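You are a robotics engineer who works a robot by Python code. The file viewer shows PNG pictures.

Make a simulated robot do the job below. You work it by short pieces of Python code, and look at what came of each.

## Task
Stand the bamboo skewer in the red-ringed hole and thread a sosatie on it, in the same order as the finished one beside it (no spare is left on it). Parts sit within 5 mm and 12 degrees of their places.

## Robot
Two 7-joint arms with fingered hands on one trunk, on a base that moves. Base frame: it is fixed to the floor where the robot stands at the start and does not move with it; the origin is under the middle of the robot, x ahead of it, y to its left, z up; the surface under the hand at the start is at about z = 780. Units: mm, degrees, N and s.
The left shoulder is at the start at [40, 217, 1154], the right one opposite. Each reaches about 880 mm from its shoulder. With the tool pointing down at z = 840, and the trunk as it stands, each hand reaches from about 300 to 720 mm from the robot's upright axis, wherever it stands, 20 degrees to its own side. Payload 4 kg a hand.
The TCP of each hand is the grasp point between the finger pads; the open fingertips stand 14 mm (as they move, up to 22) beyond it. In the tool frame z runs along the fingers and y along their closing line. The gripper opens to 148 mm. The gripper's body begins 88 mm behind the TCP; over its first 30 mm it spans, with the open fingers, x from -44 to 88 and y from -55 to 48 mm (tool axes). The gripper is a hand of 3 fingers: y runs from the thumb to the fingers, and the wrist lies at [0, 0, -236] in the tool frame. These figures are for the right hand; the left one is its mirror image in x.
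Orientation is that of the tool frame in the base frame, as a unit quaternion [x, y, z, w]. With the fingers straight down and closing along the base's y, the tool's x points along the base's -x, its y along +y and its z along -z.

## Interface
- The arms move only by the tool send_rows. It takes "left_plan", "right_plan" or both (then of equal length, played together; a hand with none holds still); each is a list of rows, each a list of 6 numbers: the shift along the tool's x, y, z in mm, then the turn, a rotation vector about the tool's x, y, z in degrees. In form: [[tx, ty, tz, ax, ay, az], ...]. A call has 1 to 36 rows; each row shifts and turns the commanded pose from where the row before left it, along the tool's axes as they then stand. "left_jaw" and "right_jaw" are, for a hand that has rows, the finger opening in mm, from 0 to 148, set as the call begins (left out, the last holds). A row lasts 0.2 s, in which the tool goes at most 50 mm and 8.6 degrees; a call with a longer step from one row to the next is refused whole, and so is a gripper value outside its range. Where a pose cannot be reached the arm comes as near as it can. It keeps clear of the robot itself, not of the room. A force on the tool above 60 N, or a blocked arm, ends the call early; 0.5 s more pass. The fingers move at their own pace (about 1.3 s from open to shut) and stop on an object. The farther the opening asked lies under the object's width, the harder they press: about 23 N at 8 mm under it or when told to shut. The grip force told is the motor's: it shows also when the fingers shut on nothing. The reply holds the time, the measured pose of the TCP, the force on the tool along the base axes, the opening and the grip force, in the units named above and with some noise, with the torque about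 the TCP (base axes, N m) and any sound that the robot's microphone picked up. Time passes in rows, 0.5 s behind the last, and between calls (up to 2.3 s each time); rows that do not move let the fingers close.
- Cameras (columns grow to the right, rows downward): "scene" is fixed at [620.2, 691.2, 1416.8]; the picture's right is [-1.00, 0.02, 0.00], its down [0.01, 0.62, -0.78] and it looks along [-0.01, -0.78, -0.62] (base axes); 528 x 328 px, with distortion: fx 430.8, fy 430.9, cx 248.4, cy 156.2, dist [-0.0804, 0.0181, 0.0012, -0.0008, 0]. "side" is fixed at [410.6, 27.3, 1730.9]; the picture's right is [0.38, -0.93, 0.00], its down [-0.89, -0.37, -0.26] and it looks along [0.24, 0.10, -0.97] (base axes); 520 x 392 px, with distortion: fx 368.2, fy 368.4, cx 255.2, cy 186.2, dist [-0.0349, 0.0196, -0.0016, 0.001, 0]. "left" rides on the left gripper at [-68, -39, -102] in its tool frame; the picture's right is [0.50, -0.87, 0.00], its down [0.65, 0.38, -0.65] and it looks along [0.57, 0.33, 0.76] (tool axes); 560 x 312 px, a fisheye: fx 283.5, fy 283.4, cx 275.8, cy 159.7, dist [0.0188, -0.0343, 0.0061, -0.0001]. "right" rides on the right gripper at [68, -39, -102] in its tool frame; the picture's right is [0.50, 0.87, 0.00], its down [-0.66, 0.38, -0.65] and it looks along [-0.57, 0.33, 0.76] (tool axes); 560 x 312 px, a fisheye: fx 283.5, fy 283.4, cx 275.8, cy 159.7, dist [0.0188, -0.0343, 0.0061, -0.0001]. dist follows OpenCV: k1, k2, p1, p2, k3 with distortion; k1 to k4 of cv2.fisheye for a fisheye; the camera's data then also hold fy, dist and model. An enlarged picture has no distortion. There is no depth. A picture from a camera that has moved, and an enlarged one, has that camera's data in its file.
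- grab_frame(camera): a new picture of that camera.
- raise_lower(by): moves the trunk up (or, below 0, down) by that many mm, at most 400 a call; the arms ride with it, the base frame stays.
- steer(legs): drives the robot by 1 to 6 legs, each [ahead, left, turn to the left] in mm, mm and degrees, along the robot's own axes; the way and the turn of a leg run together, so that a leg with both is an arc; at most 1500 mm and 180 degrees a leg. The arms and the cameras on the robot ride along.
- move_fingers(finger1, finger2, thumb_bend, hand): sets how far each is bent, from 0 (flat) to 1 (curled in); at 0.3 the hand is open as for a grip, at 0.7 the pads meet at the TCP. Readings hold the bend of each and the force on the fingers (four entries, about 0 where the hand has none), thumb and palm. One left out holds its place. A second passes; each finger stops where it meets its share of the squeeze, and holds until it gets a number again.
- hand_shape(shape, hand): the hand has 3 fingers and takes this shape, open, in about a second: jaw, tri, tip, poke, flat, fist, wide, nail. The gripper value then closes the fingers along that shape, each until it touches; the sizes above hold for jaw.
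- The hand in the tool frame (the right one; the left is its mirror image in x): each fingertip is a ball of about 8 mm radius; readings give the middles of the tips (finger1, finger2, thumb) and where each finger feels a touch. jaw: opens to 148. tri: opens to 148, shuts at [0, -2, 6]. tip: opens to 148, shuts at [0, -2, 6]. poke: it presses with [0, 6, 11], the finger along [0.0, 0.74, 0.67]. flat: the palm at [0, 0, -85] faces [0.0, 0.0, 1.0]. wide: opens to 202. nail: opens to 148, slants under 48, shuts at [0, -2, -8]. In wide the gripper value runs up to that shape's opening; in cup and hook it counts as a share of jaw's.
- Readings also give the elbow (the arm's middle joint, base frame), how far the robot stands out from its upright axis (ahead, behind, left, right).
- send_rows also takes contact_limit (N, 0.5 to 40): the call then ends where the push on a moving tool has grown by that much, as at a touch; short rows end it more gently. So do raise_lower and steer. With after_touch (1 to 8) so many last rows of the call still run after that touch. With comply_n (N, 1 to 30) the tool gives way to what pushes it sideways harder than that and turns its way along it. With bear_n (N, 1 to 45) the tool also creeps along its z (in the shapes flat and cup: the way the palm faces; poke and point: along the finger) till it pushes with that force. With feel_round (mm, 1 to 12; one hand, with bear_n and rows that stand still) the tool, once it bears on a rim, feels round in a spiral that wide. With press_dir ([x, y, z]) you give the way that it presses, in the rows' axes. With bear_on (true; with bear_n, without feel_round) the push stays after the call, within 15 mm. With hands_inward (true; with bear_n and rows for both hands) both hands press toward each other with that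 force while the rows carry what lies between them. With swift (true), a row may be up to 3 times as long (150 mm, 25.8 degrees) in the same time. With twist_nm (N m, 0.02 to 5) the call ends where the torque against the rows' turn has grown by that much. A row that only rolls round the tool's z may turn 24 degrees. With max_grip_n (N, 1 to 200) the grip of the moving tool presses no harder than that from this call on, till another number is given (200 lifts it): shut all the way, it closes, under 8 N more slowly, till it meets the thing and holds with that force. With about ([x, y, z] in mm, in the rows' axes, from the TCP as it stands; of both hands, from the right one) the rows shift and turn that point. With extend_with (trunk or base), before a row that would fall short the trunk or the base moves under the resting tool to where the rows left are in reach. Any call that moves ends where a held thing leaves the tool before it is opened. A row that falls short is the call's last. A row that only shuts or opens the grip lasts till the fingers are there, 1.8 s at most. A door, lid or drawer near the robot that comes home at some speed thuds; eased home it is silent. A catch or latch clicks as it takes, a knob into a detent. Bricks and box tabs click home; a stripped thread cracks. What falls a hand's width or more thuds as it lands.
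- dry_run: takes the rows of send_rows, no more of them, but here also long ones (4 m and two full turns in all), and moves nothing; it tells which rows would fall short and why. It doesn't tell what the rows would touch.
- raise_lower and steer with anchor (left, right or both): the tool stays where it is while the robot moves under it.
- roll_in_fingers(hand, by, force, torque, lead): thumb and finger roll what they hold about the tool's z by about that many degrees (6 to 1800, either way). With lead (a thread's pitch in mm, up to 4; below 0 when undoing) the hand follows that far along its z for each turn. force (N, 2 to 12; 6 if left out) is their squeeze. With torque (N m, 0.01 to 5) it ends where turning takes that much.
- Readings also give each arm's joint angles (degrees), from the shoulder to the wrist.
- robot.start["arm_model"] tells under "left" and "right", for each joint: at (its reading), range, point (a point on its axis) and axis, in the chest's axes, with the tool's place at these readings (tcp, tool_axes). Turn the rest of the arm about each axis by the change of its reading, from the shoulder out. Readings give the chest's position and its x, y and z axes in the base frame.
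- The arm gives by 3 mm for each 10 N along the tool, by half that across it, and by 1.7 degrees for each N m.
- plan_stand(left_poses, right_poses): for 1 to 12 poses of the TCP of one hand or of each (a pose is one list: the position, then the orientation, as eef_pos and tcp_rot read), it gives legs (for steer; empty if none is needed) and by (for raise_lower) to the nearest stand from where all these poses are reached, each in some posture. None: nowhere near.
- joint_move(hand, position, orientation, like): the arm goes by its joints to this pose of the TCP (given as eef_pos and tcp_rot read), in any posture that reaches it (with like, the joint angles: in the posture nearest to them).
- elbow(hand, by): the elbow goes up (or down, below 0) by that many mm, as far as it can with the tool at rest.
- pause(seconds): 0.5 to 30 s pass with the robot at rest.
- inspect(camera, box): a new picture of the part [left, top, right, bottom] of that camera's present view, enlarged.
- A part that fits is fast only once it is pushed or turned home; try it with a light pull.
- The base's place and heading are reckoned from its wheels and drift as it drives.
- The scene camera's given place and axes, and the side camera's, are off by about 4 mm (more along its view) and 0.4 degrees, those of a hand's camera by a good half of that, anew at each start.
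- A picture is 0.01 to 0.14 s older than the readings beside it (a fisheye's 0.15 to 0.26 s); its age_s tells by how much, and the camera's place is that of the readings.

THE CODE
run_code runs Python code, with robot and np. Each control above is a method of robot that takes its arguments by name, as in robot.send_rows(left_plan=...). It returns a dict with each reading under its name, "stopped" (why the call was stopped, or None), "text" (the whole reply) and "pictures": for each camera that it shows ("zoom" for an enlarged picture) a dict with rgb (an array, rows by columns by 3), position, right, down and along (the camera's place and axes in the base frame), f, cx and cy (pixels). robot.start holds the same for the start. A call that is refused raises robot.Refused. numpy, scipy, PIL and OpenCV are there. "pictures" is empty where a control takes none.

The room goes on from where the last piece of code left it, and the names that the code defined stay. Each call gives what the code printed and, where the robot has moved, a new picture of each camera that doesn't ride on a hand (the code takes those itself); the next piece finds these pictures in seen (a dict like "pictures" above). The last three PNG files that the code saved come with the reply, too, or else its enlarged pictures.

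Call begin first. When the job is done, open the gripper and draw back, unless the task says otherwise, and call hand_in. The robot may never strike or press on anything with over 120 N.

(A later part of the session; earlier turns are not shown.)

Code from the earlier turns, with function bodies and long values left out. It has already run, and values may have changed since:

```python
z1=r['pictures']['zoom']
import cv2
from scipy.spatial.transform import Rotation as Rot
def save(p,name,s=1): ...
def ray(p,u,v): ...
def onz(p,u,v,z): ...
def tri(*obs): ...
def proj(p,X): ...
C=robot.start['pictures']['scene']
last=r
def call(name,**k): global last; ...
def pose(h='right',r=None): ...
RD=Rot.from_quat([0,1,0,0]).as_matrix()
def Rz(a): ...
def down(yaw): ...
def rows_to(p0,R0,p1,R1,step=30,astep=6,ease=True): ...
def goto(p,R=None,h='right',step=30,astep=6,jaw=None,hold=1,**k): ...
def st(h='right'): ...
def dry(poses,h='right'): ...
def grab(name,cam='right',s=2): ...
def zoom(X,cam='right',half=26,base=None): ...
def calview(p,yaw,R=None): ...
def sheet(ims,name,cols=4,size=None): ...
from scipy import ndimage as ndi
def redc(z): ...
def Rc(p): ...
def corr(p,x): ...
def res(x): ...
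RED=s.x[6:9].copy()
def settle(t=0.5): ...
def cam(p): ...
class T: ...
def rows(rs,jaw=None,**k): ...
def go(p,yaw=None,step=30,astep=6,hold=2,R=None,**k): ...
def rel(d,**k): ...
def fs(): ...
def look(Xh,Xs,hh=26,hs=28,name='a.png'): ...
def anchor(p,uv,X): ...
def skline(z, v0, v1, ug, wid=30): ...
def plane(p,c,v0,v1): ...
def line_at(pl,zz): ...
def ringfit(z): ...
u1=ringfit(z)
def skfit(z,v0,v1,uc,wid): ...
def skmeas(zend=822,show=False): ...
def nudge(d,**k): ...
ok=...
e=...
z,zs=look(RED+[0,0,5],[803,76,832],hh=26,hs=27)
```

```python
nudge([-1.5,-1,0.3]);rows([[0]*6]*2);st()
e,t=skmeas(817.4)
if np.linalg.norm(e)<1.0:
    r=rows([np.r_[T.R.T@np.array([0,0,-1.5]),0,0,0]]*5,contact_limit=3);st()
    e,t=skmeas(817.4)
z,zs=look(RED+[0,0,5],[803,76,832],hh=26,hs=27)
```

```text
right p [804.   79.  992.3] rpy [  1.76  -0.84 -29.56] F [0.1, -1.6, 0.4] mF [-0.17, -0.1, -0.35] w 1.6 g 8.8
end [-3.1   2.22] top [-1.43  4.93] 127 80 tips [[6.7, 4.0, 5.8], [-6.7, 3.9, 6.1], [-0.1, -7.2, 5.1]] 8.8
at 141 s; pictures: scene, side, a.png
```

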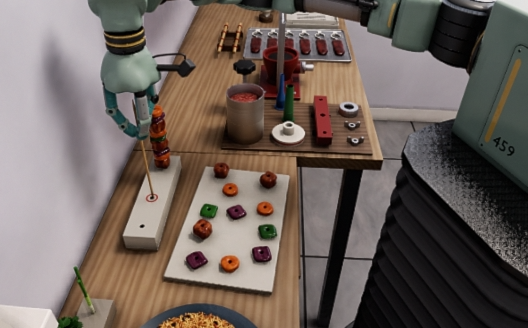

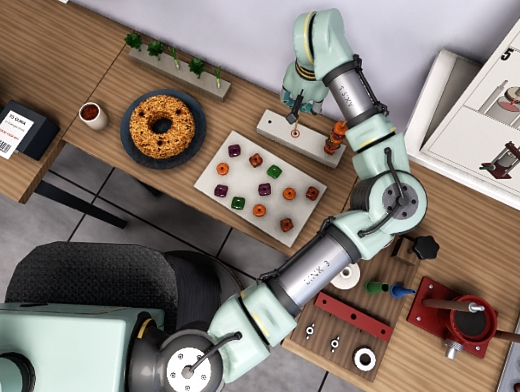

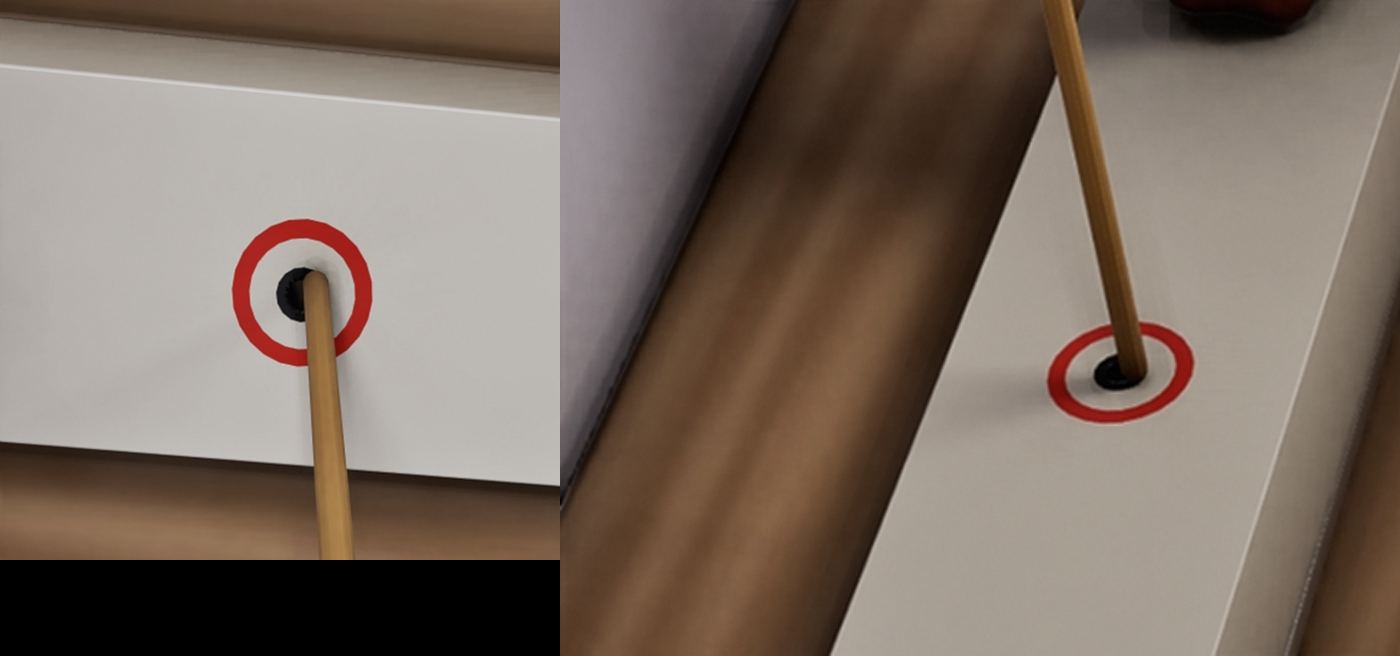

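```python
def dz(d,n=1,**k): return rows([np.r_[T.R.T@np.array([0,0,d/n]),0,0,0]]*n,**k)
inh=False
for i in range(14):
    if np.linalg.norm(e)<1.0:
        r=dz(-4.5,2);st()
        e,t=skmeas(817.4)
        if np.linalg.norm(e)<0.8 and last['right_force'][2]<2.5 and last['right_eef_pos'][2]<989.5: inh=True;break
        if np.linalg.norm(e)<1.8:
            nudge([-1.5*e[0],-1.5*e[1],-0.5]);st();e,t=skmeas(817.4)
            if np.linalg.norm(e)<0.8 and last['right_force'][2]<2.5: inh=True;break
            dz(0.5)
        dz(4.5);st()
    else:
        nudge([-.85*e[0],-.85*e[1],0]);st()
    e,t=skmeas(819)
print(inh)
z,zs=look(RED+[0,0,5],[803,76,832],hh=26,hs=27)
```

```text
right p [806.8  79.1 990.4] rpy [  1.76  -0.84 -29.45] F [-0.4, 0.4, -0.3] mF None w 1.2 g 8.6
end [-0.56 -0.85] top [0.28 3.73] 130 80 tips [[6.7, 4.0, 5.8], [-6.7, 3.9, 6.1], [-0.1, -7.2, 5.1]] 8.6
right p [806.9  79.  990.4] rpy [  1.73  -0.73 -29.45] F [0.0, 0.2, -0.6] mF None w 1.6 g 8.8
end [ 0.05 -0.62] top [0.34 3.39] 127 80 tips [[6.7, 4.0, 5.8], [-6.8, 3.5, 4.8], [-0.1, -7.2, 5.1]] 8.8
  pose off by [0.29 2.07 3.5 ]
right p [807.7  79.  990. ] rpy [  2.18  -1.09 -29.46] F [-1.0, -0.9, 1.8] mF None w 0.6 g 8.9
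end [3.67 2.37] top [1.62 3.73] 128 80 tips [[6.7, 4.0, 5.8], [-7.7, 4.7, 6.9], [-0.1, -7.2, 5.1]] 8.9
right p [806.7  79.3 991.4] rpy [  1.65  -0.87 -29.56] F [-0.4, -0.7, 0.0] mF None w 1.4 g 8.8
end [3.41 2.35] top [0.32 2.59] 127 80 tips [[5.9, 4.3, 5.9], [-7.0, 3.9, 5.5], [-0.1, -7.2, 5.1]] 8.8
  pose off by [0.59 3.96 0.8 ]
right p [805.1  78.9 991.8] rpy [  1.76  -0.84 -29.34] F [-0.5, 0.0, -0.3] mF None w 1.1 g 7.8
end [0.37 1.15] top [-0.69  2.58] 128 80 tips [[5.9, 4.3, 5.9], [-6.5, 4.7, 5.2], [-0.1, -7.2, 5.1]] 7.8
  pose off by [0.71 4.94 0.7 ]
right p [804.9  78.9 991.7] rpy [  1.76  -0.84 -29.34] F [0.0, -0.4, 0.3] mF None w 1.1 g 8.3
end [0.37 1.14] top [-1.08  2.82] 127 80 tips [[5.9, 4.3, 5.9], [-6.5, 4.7, 5.2], [-0.1, -7.2, 5.1]] 8.3
  pose off by [1.02 6.31 0.7 ]
right p [804.9  79.3 991.7] rpy [  1.65  -0.87 -29.2 ] F [-0.7, 0.1, 0.4] mF None w 1.1 g 9.2
end [0.37 1.12] top [-1.19  3.07] 127 80 tips [[5.9, 4.3, 5.9], [-6.5, 4.7, 5.2], [-0.1, -7.2, 5.1]] 9.2
  pose off by [1.34 7.16 0.6 ]
right p [804.9  79.2 991.6] rpy [  1.65  -0.87 -29.09] F [0.0, 0.1, 1.3] mF None w 1.1 g 8.7
end [0.35 1.14] top [-1.18  3.71] 127 80 tips [[5.9, 4.3, 5.9], [-6.5, 4.7, 5.2], [-0.1, -7.2, 5.1]] 8.7
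  pose off by [0.83 6.33 0.2 ]
right p [804.1  77.4 991.2] rpy [  1.65  -0.87 -29.09] F [-0.1, 0.0, 0.5] mF None w 1.1 g 8.2
end [-1.2   0.44] top [-2.02  2.45] 128 80 tips [[5.9, 4.3, 5.9], [-6.5, 4.7, 5.2], [-0.1, -7.2, 5.1]] 8.2
  pose off by [0.11 6.31 0.2 ]
right p [804.4  77.  991.2] rpy [  1.65  -0.87 -29.09] F [-0.1, -0.2, 0.6] mF None w 1.1 g 8.8
end [-0.88  0.18] top [-2.01  2.17] 127 80 tips [[5.9, 4.3, 5.9], [-6.5, 4.7, 5.2], [-0.1, -7.2, 5.1]] 8.8
  pose off by [0.01 7.31 3.2 ]
right p [804.3  78.  989.7] rpy [  1.96  -1.15 -29.23] F [0.0, -0.2, 0.9] mF None w 1.2 g 8.6
end [ 0.53 -0.6 ] top [-1.87  1.2 ] 130 80 tips [[7.1, 3.7, 5.3], [-6.5, 4.7, 5.2], [-0.1, -7.2, 5.1]] 8.6
  pose off by [-0.19  6.01  2.2 ]
right p [803.3  77.6 988.2] rpy [  2.07  -1.12 -29.2 ] F [0.0, 0.4, 0.3] mF None w 1.2 g 8.9
end [-0.18 -0.46] top [-2.33  1.13] 129 80 tips [[7.1, 3.7, 5.3], [-6.5, 4.7, 5.2], [-0.1, -7.2, 5.1]] 8.9
True
at 149 s; hardest press of base, trunk or arm so far: 40 N; pictures: scene, side, a.png
```

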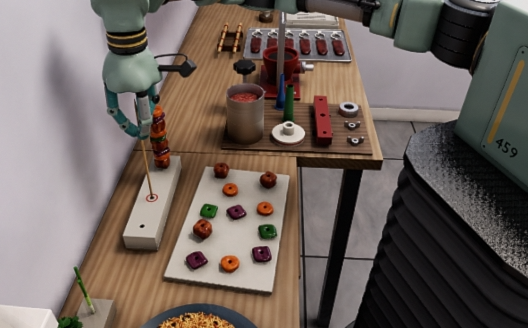

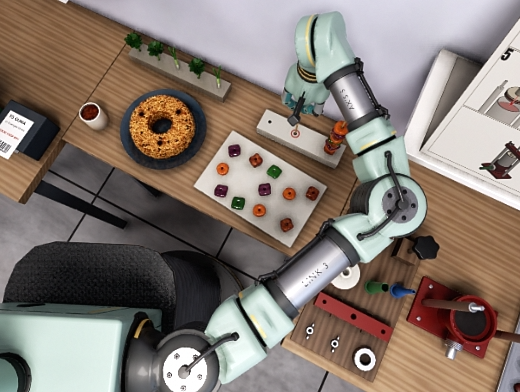

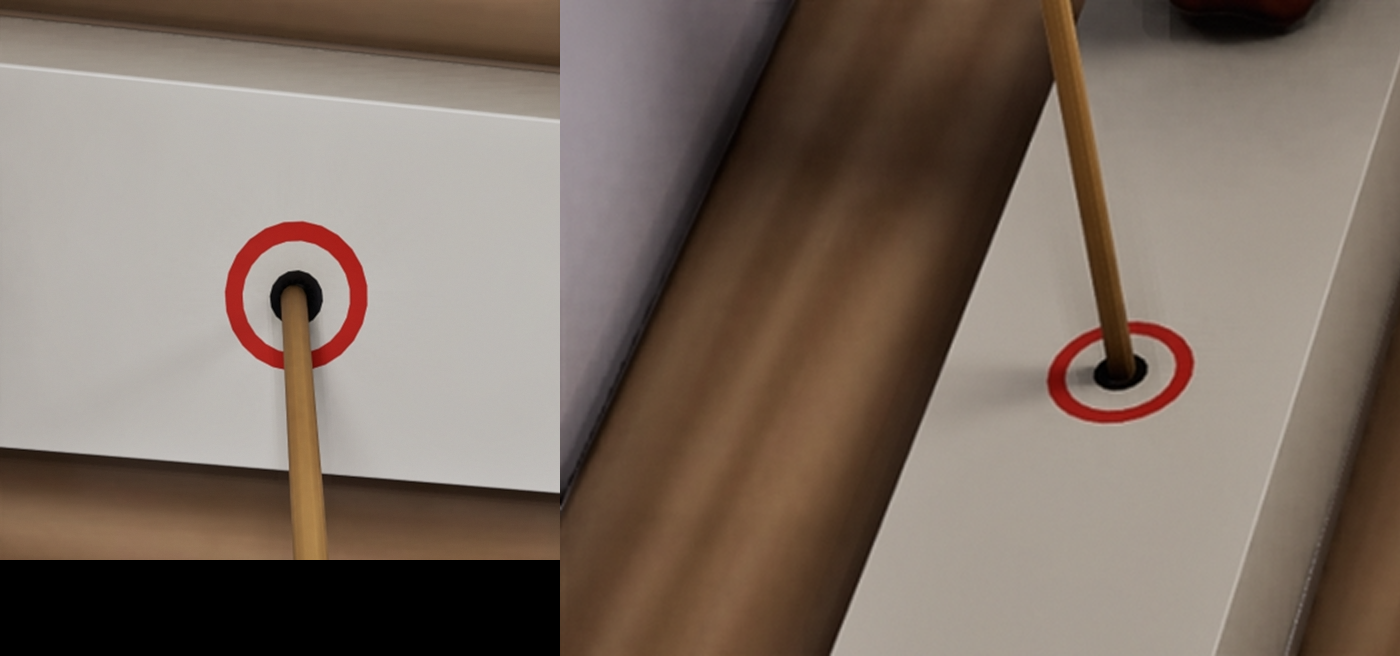

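```python
print(last['text'])
z1_=robot.inspect(camera='side',box=[250,0,510,196])['pictures']['zoom'];save(z1_,'a.png',2)
z2_=robot.inspect(camera='scene',box=[40,0,260,136])['pictures']['zoom'];save(z2_,'b.png',2)
lf=grab('lf',cam='left')
```

```text
time: 149.2
left_eef_pos: [365.0, 687.2, 1079.3]
left_tcp_rot: [-0.175, 0.985, -0.003, 0.0]
left_force: [-0.3, -0.3, -0.9]
left_moment: [0.02, -0.01, -0.01]
left_gripper_width: 59.0
left_grasp_force: 0.0
left_shape: jaw
left_bend: [0.54, 0.54, 0.54]
left_finger forces: [0.0, 0.0, 0.1, 0.1, 0.0, 0.0]
left_fingertips: [[-32.5, 19.0, 5.9], [31.9, 19.3, 5.6], [0.1, -38.1, 6.5]]
left_joint angles: [129.8, 69.1, -104.3, 126.1, -109.4, 125.4, -76.7]
left_elbow: [131.0, 819.4, 1256.0]
right_eef_pos: [803.3, 77.6, 988.2]
right_tcp_rot: [0.252, 0.968, 0.015, 0.014]
right_force: [0.0, 0.4, 0.3]
right_moment: [0.01, 0.0, 0.02]
right_gripper_width: 1.2
right_grasp_force: 8.9
right_shape: tip
right_bend: [0.7, 0.7, 0.69]
right_finger forces: [7.9, 7.2, 0.0, 0.1, 7.8, 0.0]
right_fingertips: [[7.1, 3.7, 5.3], [-6.5, 4.7, 5.2], [-0.1, -7.2, 5.1]]
right_touch: [[2.7, 1.2, 5.6], [-1.5, 0.8, 5.8], [-0.8, -2.2, 4.2]]
right_joint angles: [91.7, 55.0, -81.1, 83.7, -131.7, 120.7, 126.8]
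right_elbow: [594.9, -125.9, 1175.9]
right joints allow a turn about the tool's z of: [60.0, -310.0]
the right forearm leant on something, up to 41 N
trunk travel left (down, up): [-332.0, 173.0]
robot x, y, heading: [165.5, 247.3, 20.2]
stands out: [592.0, 276.0, 630.0, 555.0]
chest position: [164.3, 259.2, 1160.6]
chest axes: [[0.9391, 0.3438, -0.0029], [-0.3438, 0.939, -0.0103], [-0.0008, 0.0107, 0.9999]]
hardest press of base, trunk or arm so far: 40 N
at 149 s; hardest press of base, trunk or arm so far: 40 N; pictures: a.png, b.png, lf.png
```

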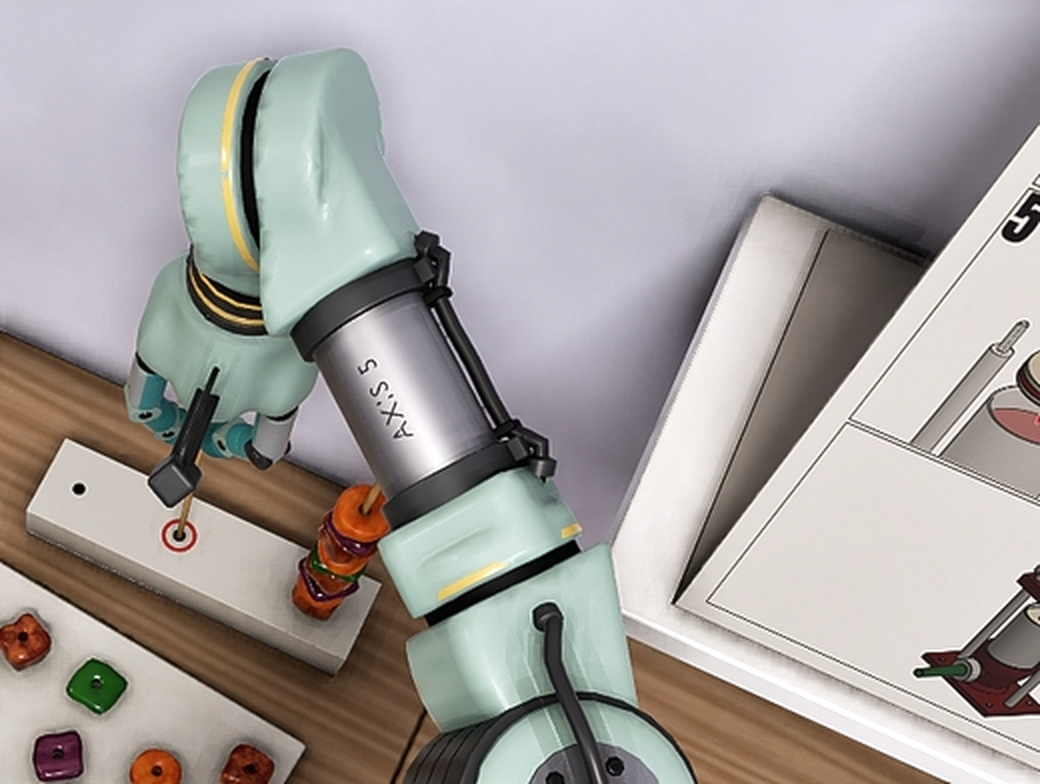

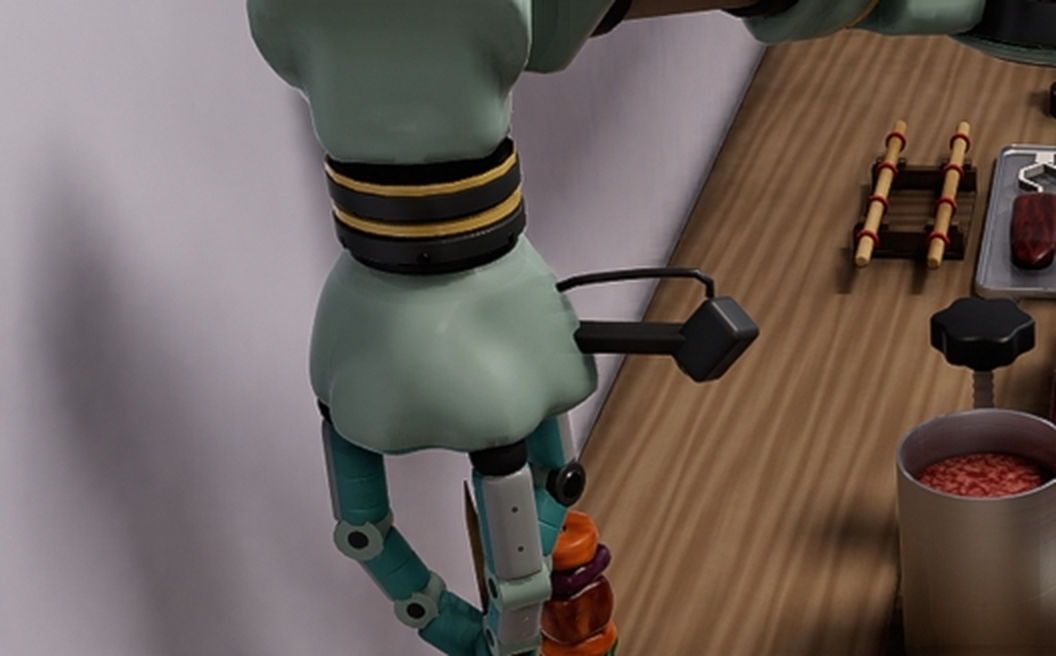

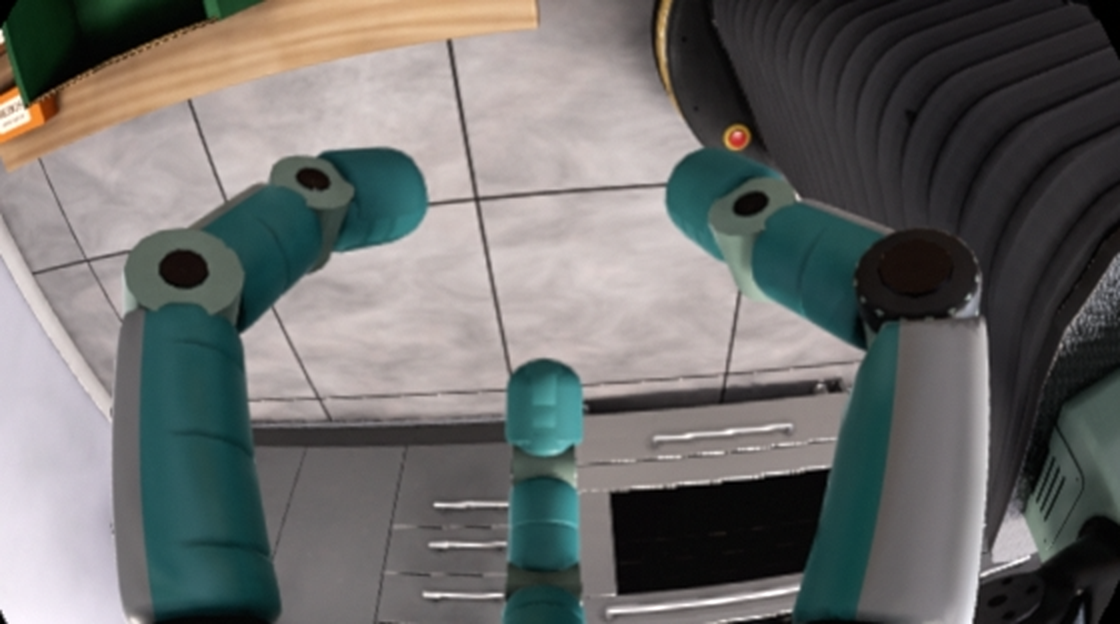

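```python
def arm():
    print('  elbow',last['right_elbow'],'chest',last['chest position'],last['chest axes'][2],[l for l in last['text'].split('\n') if 'leant' in l or 'press' in l])
nudge([1.5,10,0]);st();arm()
r=call('elbow',hand='right',by=110);st();arm()
e,t=skmeas(817.4)
for zz in [1120,1150,1180,1210,1240]: print(zz,onz(z1_,603/2,590/2,zz),onz(z1_,765/2,195/2,zz),onz(z1_,675/2,605/2,zz))
z,zs=look(RED+[0,0,5],[803,76,832],hh=26,hs=27)
```

```text
pose off by [-1.69 -2.69  2.6 ]
right p [803.3  78.9 988.6] rpy [  2.05  -1.   -29.92] F [-0.2, 0.2, -1.0] mF None w 1.2 g 8.3
  elbow [592.8, -121.6, 1174.0] chest [162.4, 251.9, 1161.0] [-0.0034, 0.0055, 1.0] ['the right forearm leant on something, up to 39 N', 'hardest press of base, trunk or arm so far: 40 N']
STOPPED: stopped (right hand): the arm was blocked (forearm on something outside); the commanded pose is now the measured one
right p [803.3  81.8 987.7] rpy [  1.88  -0.81 -29.81] F [0.6, -0.4, -0.6] mF None w 0.5 g 8.8
  elbow [594.3, -119.5, 1174.6] chest [162.5, 252.3, 1160.2] [-0.0022, 0.0043, 1.0] ['the right forearm leant on something, up to 37 N', 'hardest press of base, trunk or arm so far: 40 N']
end [-0.28  0.39] top [-2.51  3.71] 127 80 tips [[6.4, 3.8, 5.6], [-6.5, 4.7, 5.2], [-0.1, -7.2, 5.1]] 8.8
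1120 [ 725.02 -124.7  1120.  ] [ 950.35 -139.21 1120.  ] [ 730.35 -156.4  1120.  ]
1150 [ 709.58 -117.24 1150.  ] [ 923.84 -131.03 1150.  ] [ 714.65 -147.38 1150.  ]
1180 [ 694.14 -109.77 1180.  ] [ 897.34 -122.85 1180.  ] [ 698.95 -138.36 1180.  ]
1210 [ 678.7  -102.31 1210.  ] [ 870.83 -114.68 1210.  ] [ 683.24 -129.34 1210.  ]
1240 [ 663.26  -94.84 1240.  ] [ 844.33 -106.5  1240.  ] [ 667.54 -120.32 1240.  ]
at 151 s; hardest press of base, trunk or arm so far: 40 N; pictures: scene, side, a.png
```

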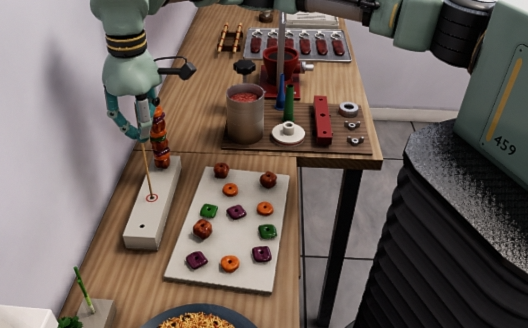

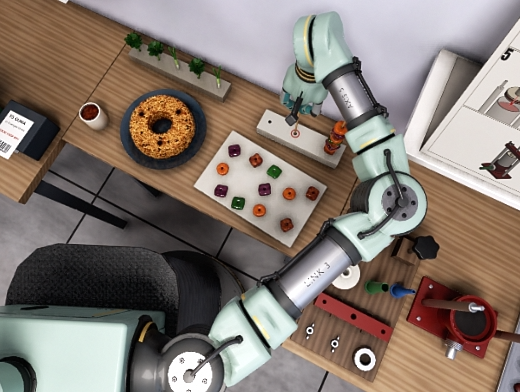

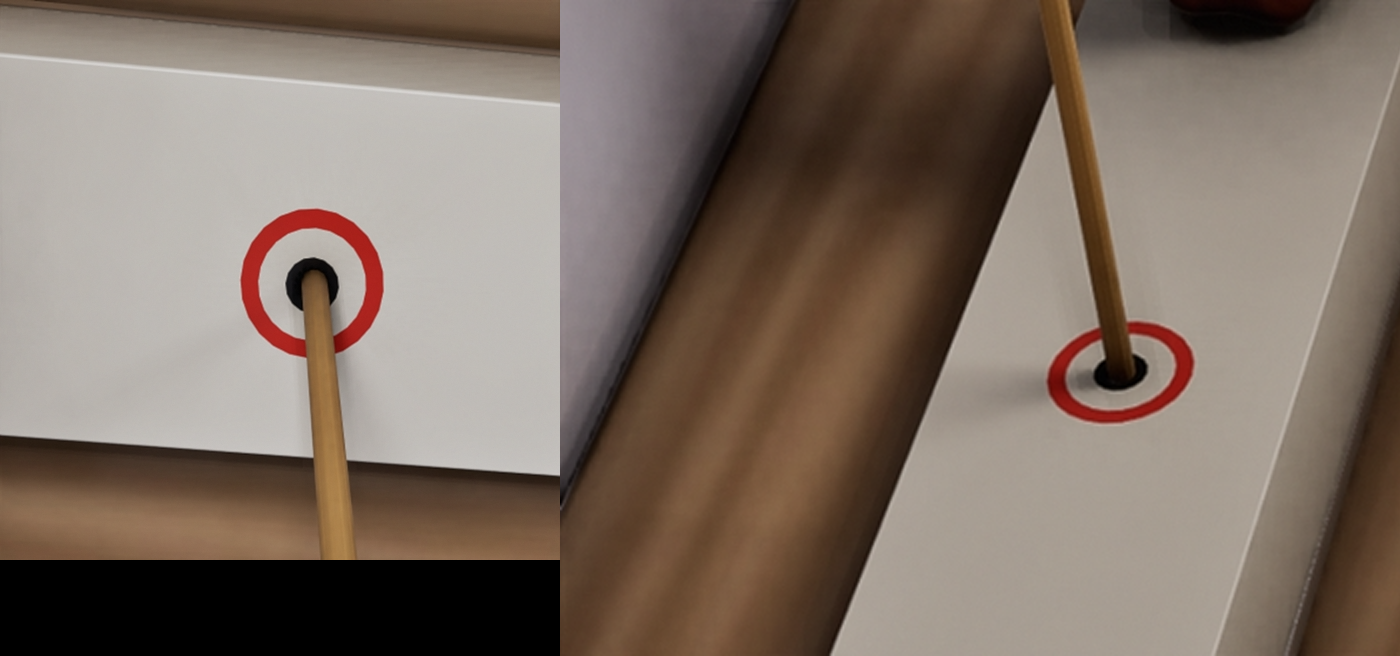

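```python
print('table3 corner',onz(lf,270,14,750),'box',onz(lf,12,47,780),onz(lf,105,10,780))
r=call('steer',legs=[[44,122,0]],anchor='right');st();arm();print(r['robot x, y, heading'],r['left_eef_pos'])
settle(0.5);st();arm()
T.p,T.R=pose();T.n=1
z,zs=look(RED+[0,0,5],[803,76,832],hh=26,hs=27)
```

```text
table3 corner [357.03 695.63 750.  ] box [ 473.94 1182.58  780.  ] [440.6  934.14 780.  ]
STOPPED: stopped in leg 1: the held thing left the tool; the commanded pose is now the measured one
right p [806.1  78.6 982.5] rpy [  1.85  -0.69 -29.92] F [-0.6, -2.1, 1.1] mF None w 0.3 g 10.2
  elbow [586.9, -110.2, 1174.5] chest [168.7, 274.0, 1159.8] [0.0035, 0.0011, 1.0] ['the right forearm leant on something, up to 27 N', 'hardest press of base, trunk or arm so far: 40 N']
[162.8, 271.6, 20.2] [366.1, 708.1, 1080.7]
right p [805.8  78.4 982.6] rpy [  1.85  -0.69 -29.92] F [-0.3, -2.2, 0.4] mF [-0.25, -1.59, 0.78] w 0.3 g 11.8
  elbow [586.9, -110.2, 1174.5] chest [168.5, 273.9, 1159.8] [0.0034, 0.001, 1.0] ['hardest press of base, trunk or arm so far: 40 N']
at 154 s; hardest press of base, trunk or arm so far: 40 N; pictures: scene, side, a.png
```

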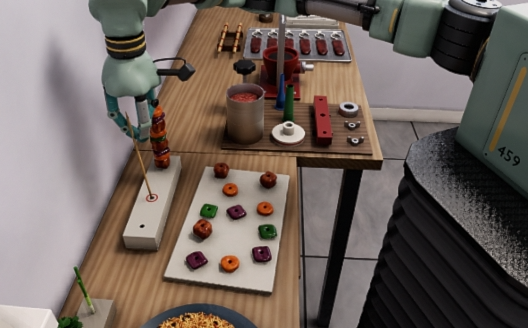

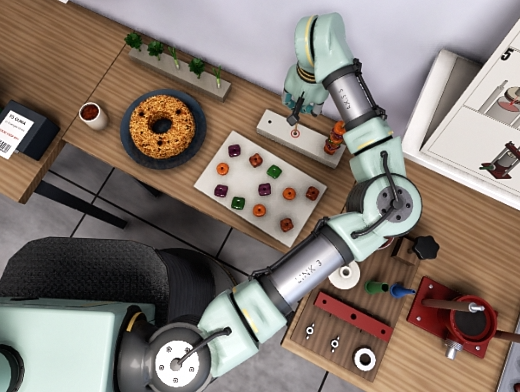

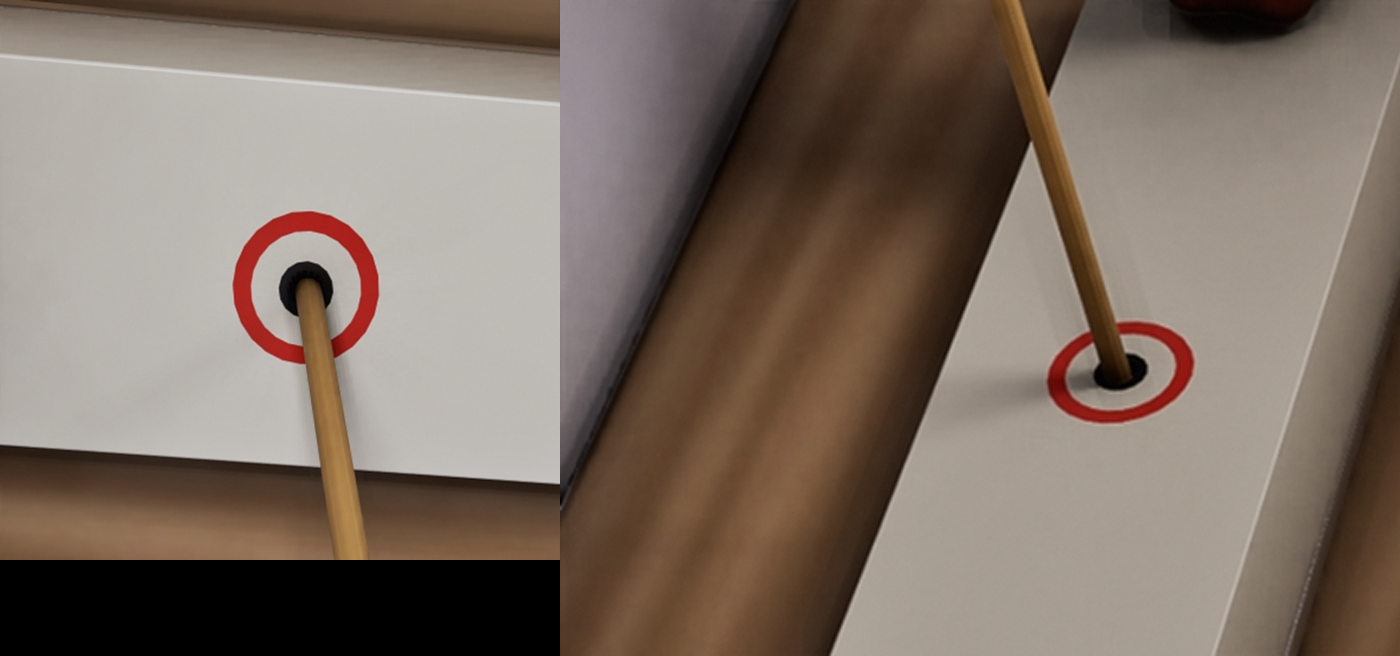

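```python
fs();print(last['right_moment'])
b=grab('g5')
z=robot.inspect(camera='right',box=[215,85,375,245])['pictures']['zoom']
zs=zoom([808,82,985],cam='scene',half=45)
sheet([z['rgb'],cv2.resize(zs['rgb'][:,100:428],(560,560))],'a.png',2)
zz_=robot.inspect(camera='side',box=[265,55,345,145])['pictures']['zoom'];save(zz_,'b.png',2)
```

```text
tips [[4.9, 1.8, 4.2], [-6.1, 0.7, 5.1], [-0.1, -4.4, 3.8]] ff [0.1, 0.1, 0.0, 0.1, 0.1, 0.0] {}
[0.03, -0.02, 0.01]
at 154 s; hardest press of base, trunk or arm so far: 40 N; pictures: g5.png, a.png, b.png
```

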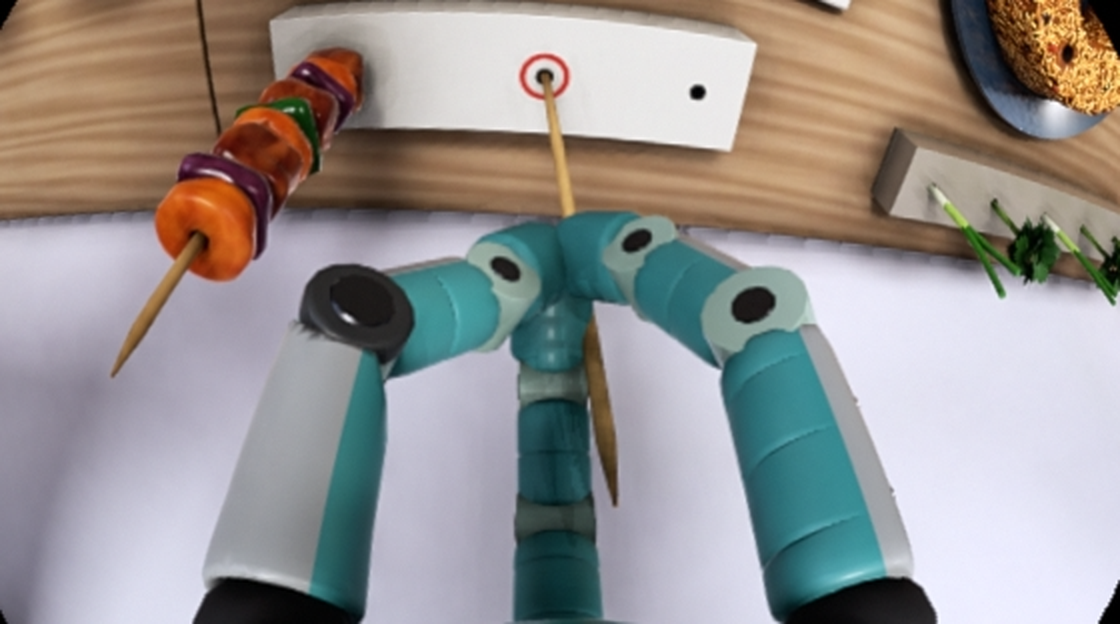

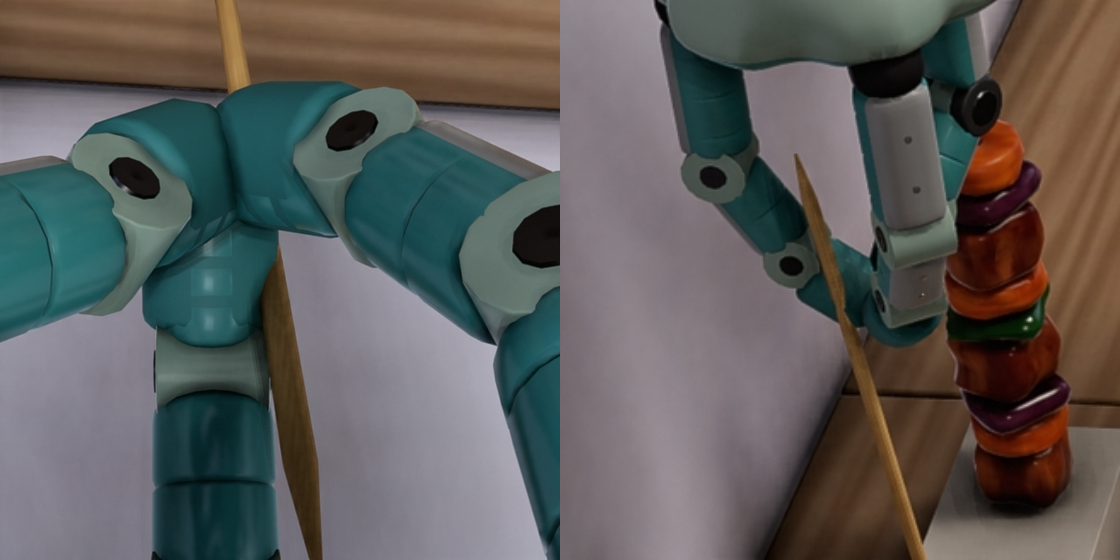

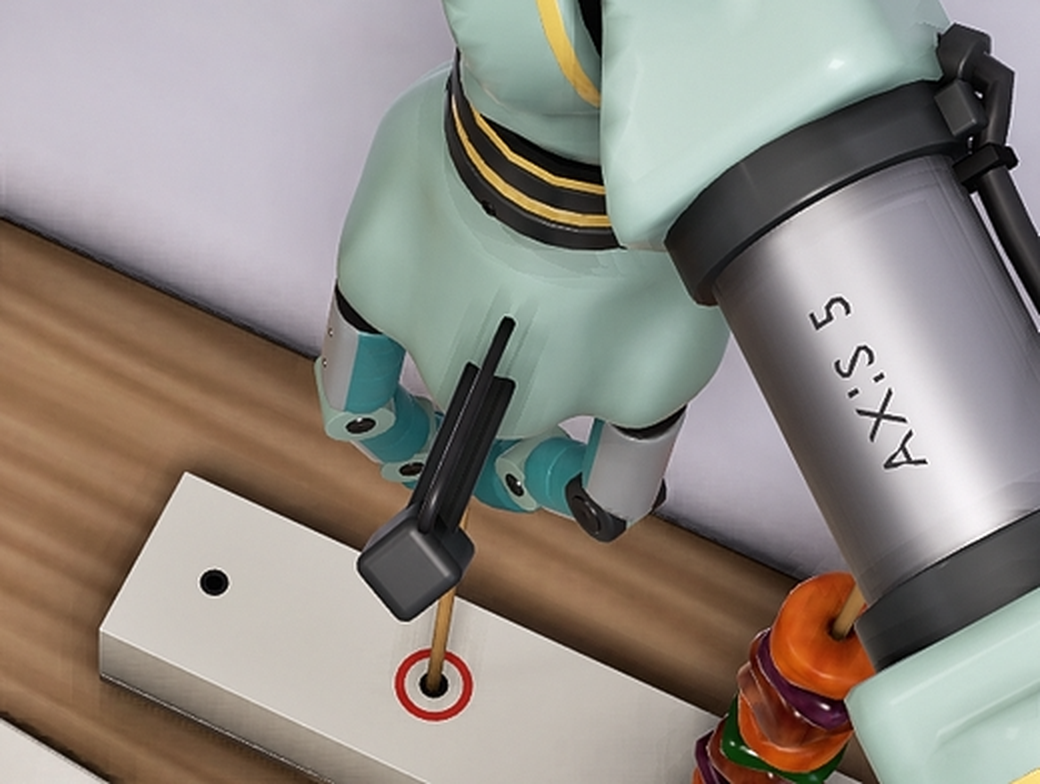

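```python
def skline3(zend=817.4):
    z=zoom(RED+[0,0,5],half=26);zs=zoom([803,76,832],cam='scene',half=27,base=C)
    u1=ringfit(z);u2=(279.9,185.5)
    return anchor(cam(z),u1,RED),anchor(zs,u2,RED),onz(cam(z),*u1,RED[2])
za,sa,Rnow=skline3();print('ring now',Rnow)
bb=cam(b);bb['position']=za['position'];zs2=dict(zs);zs2['position']=sa['position']
sc=328/560
X=tri((bb,615.5/2-.25,505/2-.25),(zs2,100+(796-560)*sc-.2,154*sc-.2));print(X,X[0]-RED)
# same method on the skewer when it stood in the plain hole / finished tip
print('finished tip',tri((bb,112/2-.25,377/2-.25),(dict(z1,position=sa['position']),256,28)))
e,t=skmeas(817.4)
```

```text
ring now [806.29  76.05 817.42]
(array([ 820.31,   86.82, 1028.39]), [0.26, 0.26]) [ 12.79  11.06 210.97]
finished tip (array([ 799.23,  -22.14, 1015.06]), [0.23, 0.23])
end [0.5  0.42] top [10.29  9.07] 126 79 tips [[4.9, 1.8, 4.2], [-6.1, 0.7, 5.1], [-0.1, -4.4, 3.8]] 11.8
at 154 s; hardest press of base, trunk or arm so far: 40 N; pictures: 361_zoom.png, 363_zoom.png, 364_zoom.png
```

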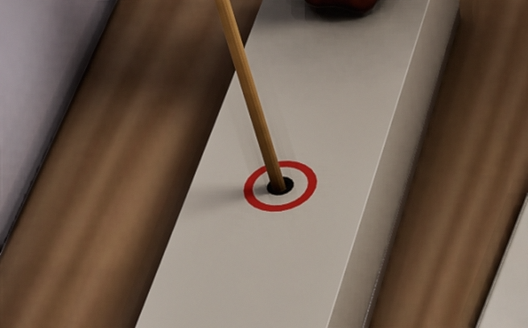

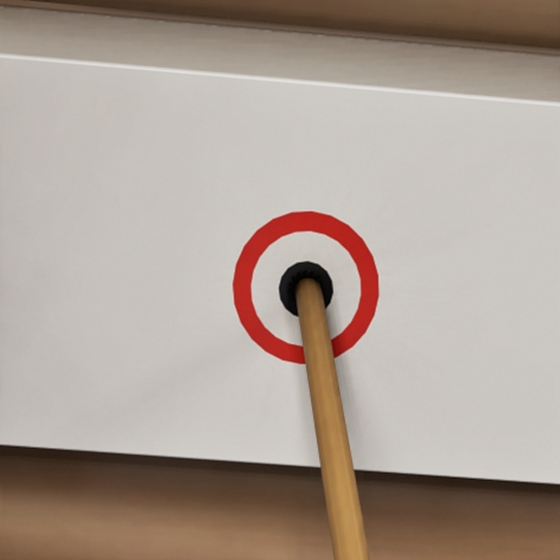

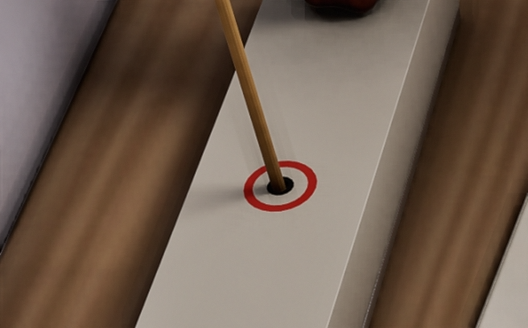

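```python
rows([[0]*6]*4,jaw=20);st();fs()
e,t=skmeas(817.4)
rows([[0]*6]*4,jaw=40);st();fs();arm()
e,t=skmeas(817.4)
b=grab('g6')
zs=zoom([808,82,985],cam='scene',half=45);save(zs,'a.png',2)
```

```text
right p [806.   78.3 982.7] rpy [  1.85  -0.7  -29.81] F [0.5, -0.2, -0.3] mF [-0.35, -0.68, 0.08] w 19.9 g 0.0
  tips [[15.8, 9.2, 5.8], [-16.1, 10.3, 5.3], [-0.8, -18.3, 6.9]] ff [0.0, 0.0, 0.0, 0.0, 0.0, 0.0] {}
end [-0.34  0.44] top [0.23 1.65] 128 80 tips [[15.8, 9.2, 5.8], [-16.1, 10.3, 5.3], [-0.8, -18.3, 6.9]] 0.0
right p [806.   78.2 982.7] rpy [  1.85  -0.7  -29.81] F [-0.9, -1.5, 0.7] mF [0.11, 0.06, 0.04] w 39.6 g 0.2
  tips [[23.5, 14.1, 6.4], [-23.3, 14.8, 6.6], [0.7, -27.9, 6.5]] ff [0.0, 0.0, 0.0, 0.0, 0.0, 0.0] {}
  elbow [586.9, -110.2, 1174.5] chest [168.7, 274.2, 1159.8] [0.0035, 0.0013, 1.0] ['hardest press of base, trunk or arm so far: 40 N']
end [-0.36  0.43] top [0.31 1.65] 126 80 tips [[23.5, 14.1, 6.4], [-23.3, 14.8, 6.6], [0.7, -27.9, 6.5]] 0.2
at 157 s; hardest press of base, trunk or arm so far: 40 N; pictures: scene, side, g6.png, a.png
```

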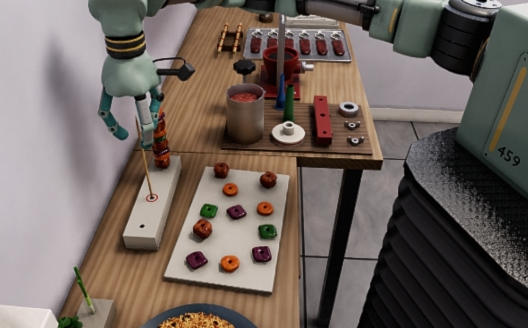

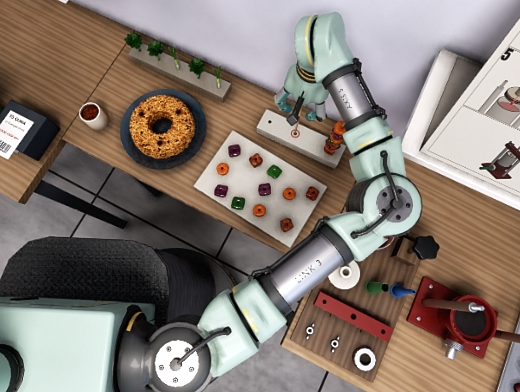

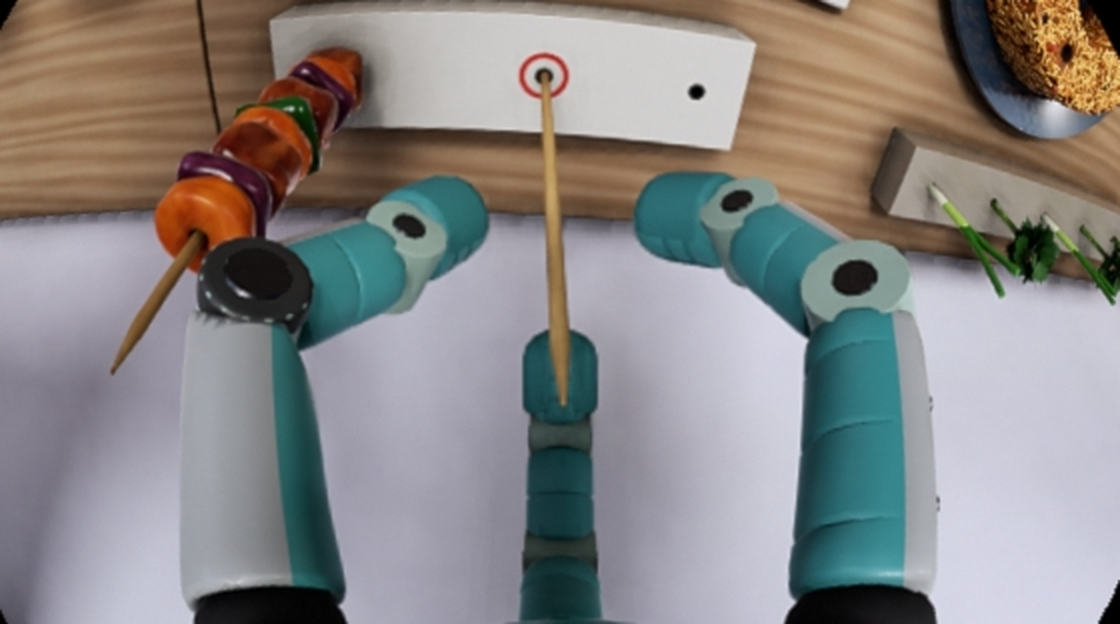

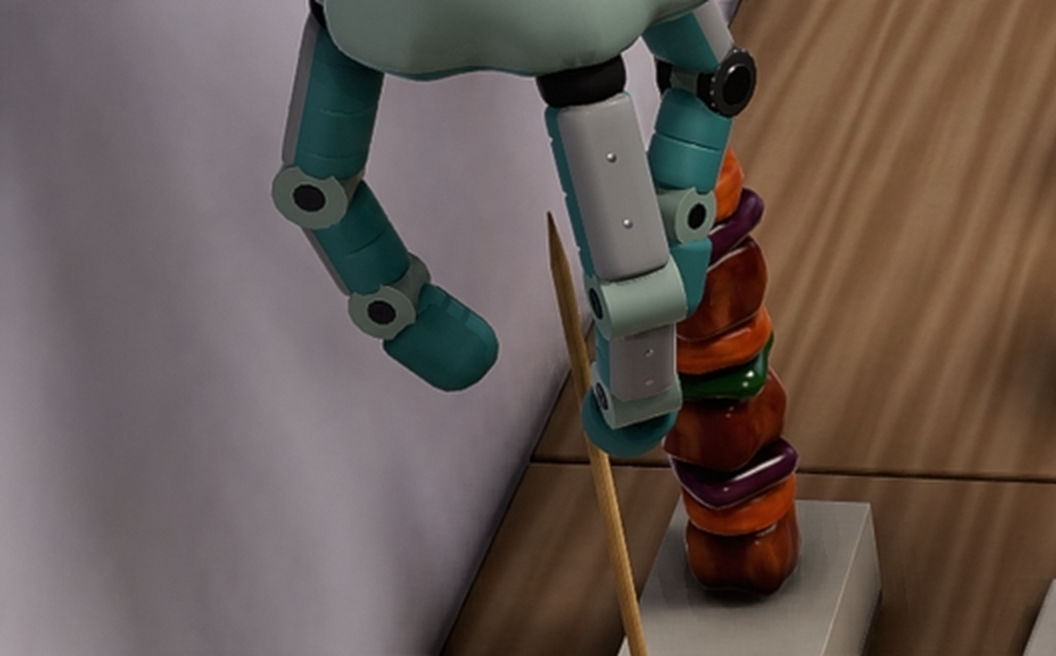

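```python
bb=cam(b);bb['position']=za['position'];zs2=dict(zs);zs2['position']=sa['position']
X=tri((bb,563/2-.25,404/2-.25),(zs2,549.5/2-.25,212/2-.25));print(X,X[0]-RED)
T.p,T.R=pose();T.n=1
rel([0,8,8],step=4,hold=0,contact_limit=4);st();arm()
rel([0,0,55],step=8,hold=0,contact_limit=4);st();arm()
if T.p[2]>1040 and not last['stopped']:
    go([760,130,1075],-30,step=15);st();arm()
```

```text
(array([ 807.71,   77.13, 1013.26]), [0.25, 0.25]) [  0.19   1.36 195.84]
right p [807.1  86.3 991.6] rpy [  1.85  -0.69 -29.92] F [0.0, -0.7, 0.3] mF None w 39.6 g 0.0
  elbow [591.1, -103.8, 1179.9] chest [168.7, 274.3, 1159.8] [0.0036, 0.0014, 1.0] ['hardest press of base, trunk or arm so far: 40 N']
right p [ 804.7   86.2 1046.9] rpy [  1.85  -0.69 -29.92] F [-0.2, 1.1, -0.4] mF None w 39.6 g 0.0
  elbow [591.3, -96.7, 1212.3] chest [168.7, 274.3, 1159.8] [0.0035, 0.0014, 1.0] ['hardest press of base, trunk or arm so far: 40 N']
right p [ 759.5  127.5 1074.4] rpy [ -0.06   0.22 -29.91] F [0.3, -0.3, 0.1] mF [0.06, 0.23, 0.18] w 39.6 g 0.1
  elbow [595.2, -86.7, 1228.4] chest [168.6, 274.5, 1159.8] [0.0035, 0.0015, 1.0] ['hardest press of base, trunk or arm so far: 40 N']
at 164 s; hardest press of base, trunk or arm so far: 40 N; pictures: scene, side
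```

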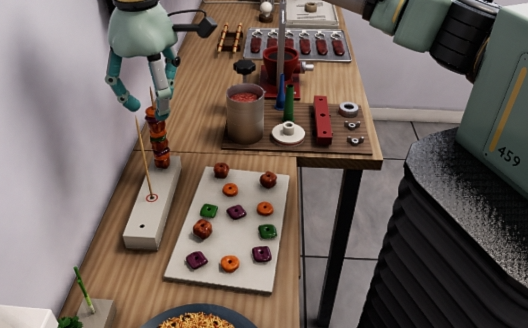

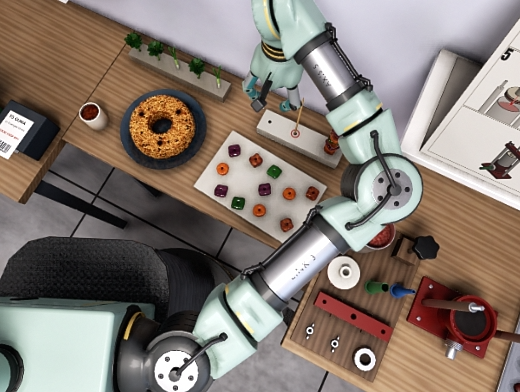

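```python
S2=seen['side'];C2=seen['scene']
print(tri((S2,165,255),(C2,404,160)))
for uv in [(0,275),(25,243),(90,237),(160,250),(178,280)]: print(onz(S2,*uv,960))
print('t3',onz(S2,22,203,780),onz(S2,0,195,780))
r=call('steer',legs=[[34,104,0]]);st();arm();print(r['robot x, y, heading'],r['left_eef_pos'],r['stands out'])
T.p,T.R=pose();T.n=1
```

```text
(array([ 388.89,  208.58, 1022.07]), [5.62, 5.62])
[223.6  520.85 960.  ]
[300.74 506.94 960.  ]
[365.3  385.03 960.  ]
[397.92 236.17 960.  ]
[357.37 175.61 960.  ]
t3 [363.89 682.39 780.  ] [359.8  749.71 780.  ]
right p [ 756.2  235.9 1075.3] rpy [ -0.06   0.22 -29.91] F [-0.3, -0.2, -0.1] mF None w 39.8 g 0.3
  elbow [591.7, 21.6, 1228.0] chest [167.0, 381.8, 1160.0] [0.0035, 0.0005, 1.0] ['hardest press of base, trunk or arm so far: 40 N']
[164.3, 377.1, 20.2] [362.3, 816.0, 1081.1] [574.0, 276.0, 620.0, 555.0]
at 166 s; hardest press of base, trunk or arm so far: 40 N; pictures: scene, side
```

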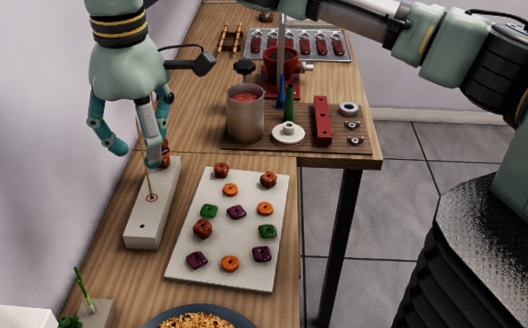

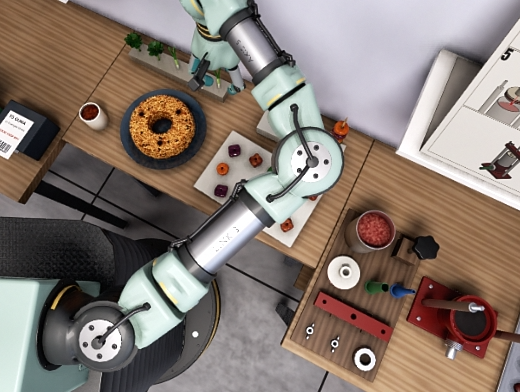

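```python
def clear():
    p,R=pose();w=p-236*R[:,2];el=np.array(last['right_elbow'])
    pts=np.r_[np.linspace(el,w,30),np.linspace(w,p,10)]
    lo=np.array([690+0,-2000,1130]);hi=np.array([2000,-105,1700])
    d=np.linalg.norm(pts-np.clip(pts,lo,hi),axis=1).min()
    return d
_go=go
def go(p,yaw=None,**k):
    r=_go(p,yaw,**k);d=clear()
    if 'leant' in r['text']: print('!!! LEANT',r['text']);raise RuntimeError('leant')
    if d<95: print('!!! shelf clearance',round(d),last['right_elbow'])
    return r
def tipfind(z,X):
    im=z['rgb'].astype(float);u,v=proj(cam(z) if z.get('hand',True) else z,X)[0]
    m=((im[...,0]-im[...,2])/(im[...,0]+1)>0.3)&(im[...,1]/(im[...,0]+1)>0.6)
    dn=proj(cam(z),np.array(X)-[0,0,10])[0]-[u,v];dn/=np.linalg.norm(dn)
    y,x=np.nonzero(m);k=np.hypot(x-u,y-v)<70;x,y=x[k],y[k]
    s_=(x-u)*dn[0]+(y-v)*dn[1];k=s_<s_.min()+7
    return x[k].mean(),y[k].mean()
TIP=np.array([807.7,77.1,1013.3]);o2=[];o3=[];ims=[]
for p,yaw in [([750,120,1070],-30),([790,110,1060],-66),([780,60,1060],0)]:
    go(p,yaw,hold=3);settle();st();print('  clear',clear(),last['right_elbow'])
    z=zoom(TIP);uv=tipfind(z,TIP);o2.append((cam(z),*uv));a=z['rgb'].copy();cv2.circle(a,(int(uv[0]),int(uv[1])),12,(255,0,0),1);ims.append(a)
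    z=zoom(RED);uv=ringfit(z);o3.append((cam(z),*uv));ims.append(z['rgb'])
print(tri(*o2),tri(*o3))
sheet(ims,'a.png',3,(400,400))
```

```text
right p [ 750.4  122.1 1069.5] rpy [ -0.06   0.22 -29.91] F [-0.6, -0.2, 0.0] mF [-0.16, -0.03, -0.23] w 39.8 g 0.1
  clear 135.8205008801795 [542.3, -51.0, 1222.7]
right p [ 789.8  110.1 1060.2] rpy [  0.32  -0.07 -66.17] F [-0.5, 0.3, 0.7] mF [0.15, 0.29, 0.09] w 39.8 g 0.0
  clear 130.4385210859683 [559.6, -32.5, 1209.1]
right p [ 780.2   60.9 1060. ] rpy [-0.    0.11 -0.23] F [-1.0, 0.4, -0.1] mF [-0.14, -0.4, 0.24] w 39.8 g 0.0
  clear 109.40866195507674 [535.3, -58.8, 1223.5]
(array([ 806.57,   77.05, 1015.04]), [0.61, 0.98, 0.93]) (array([807.87,  75.02, 817.58]), [0.34, 0.94, 0.82])
at 177 s; hardest press of base, trunk or arm so far: 40 N; pictures: scene, side, a.png
```

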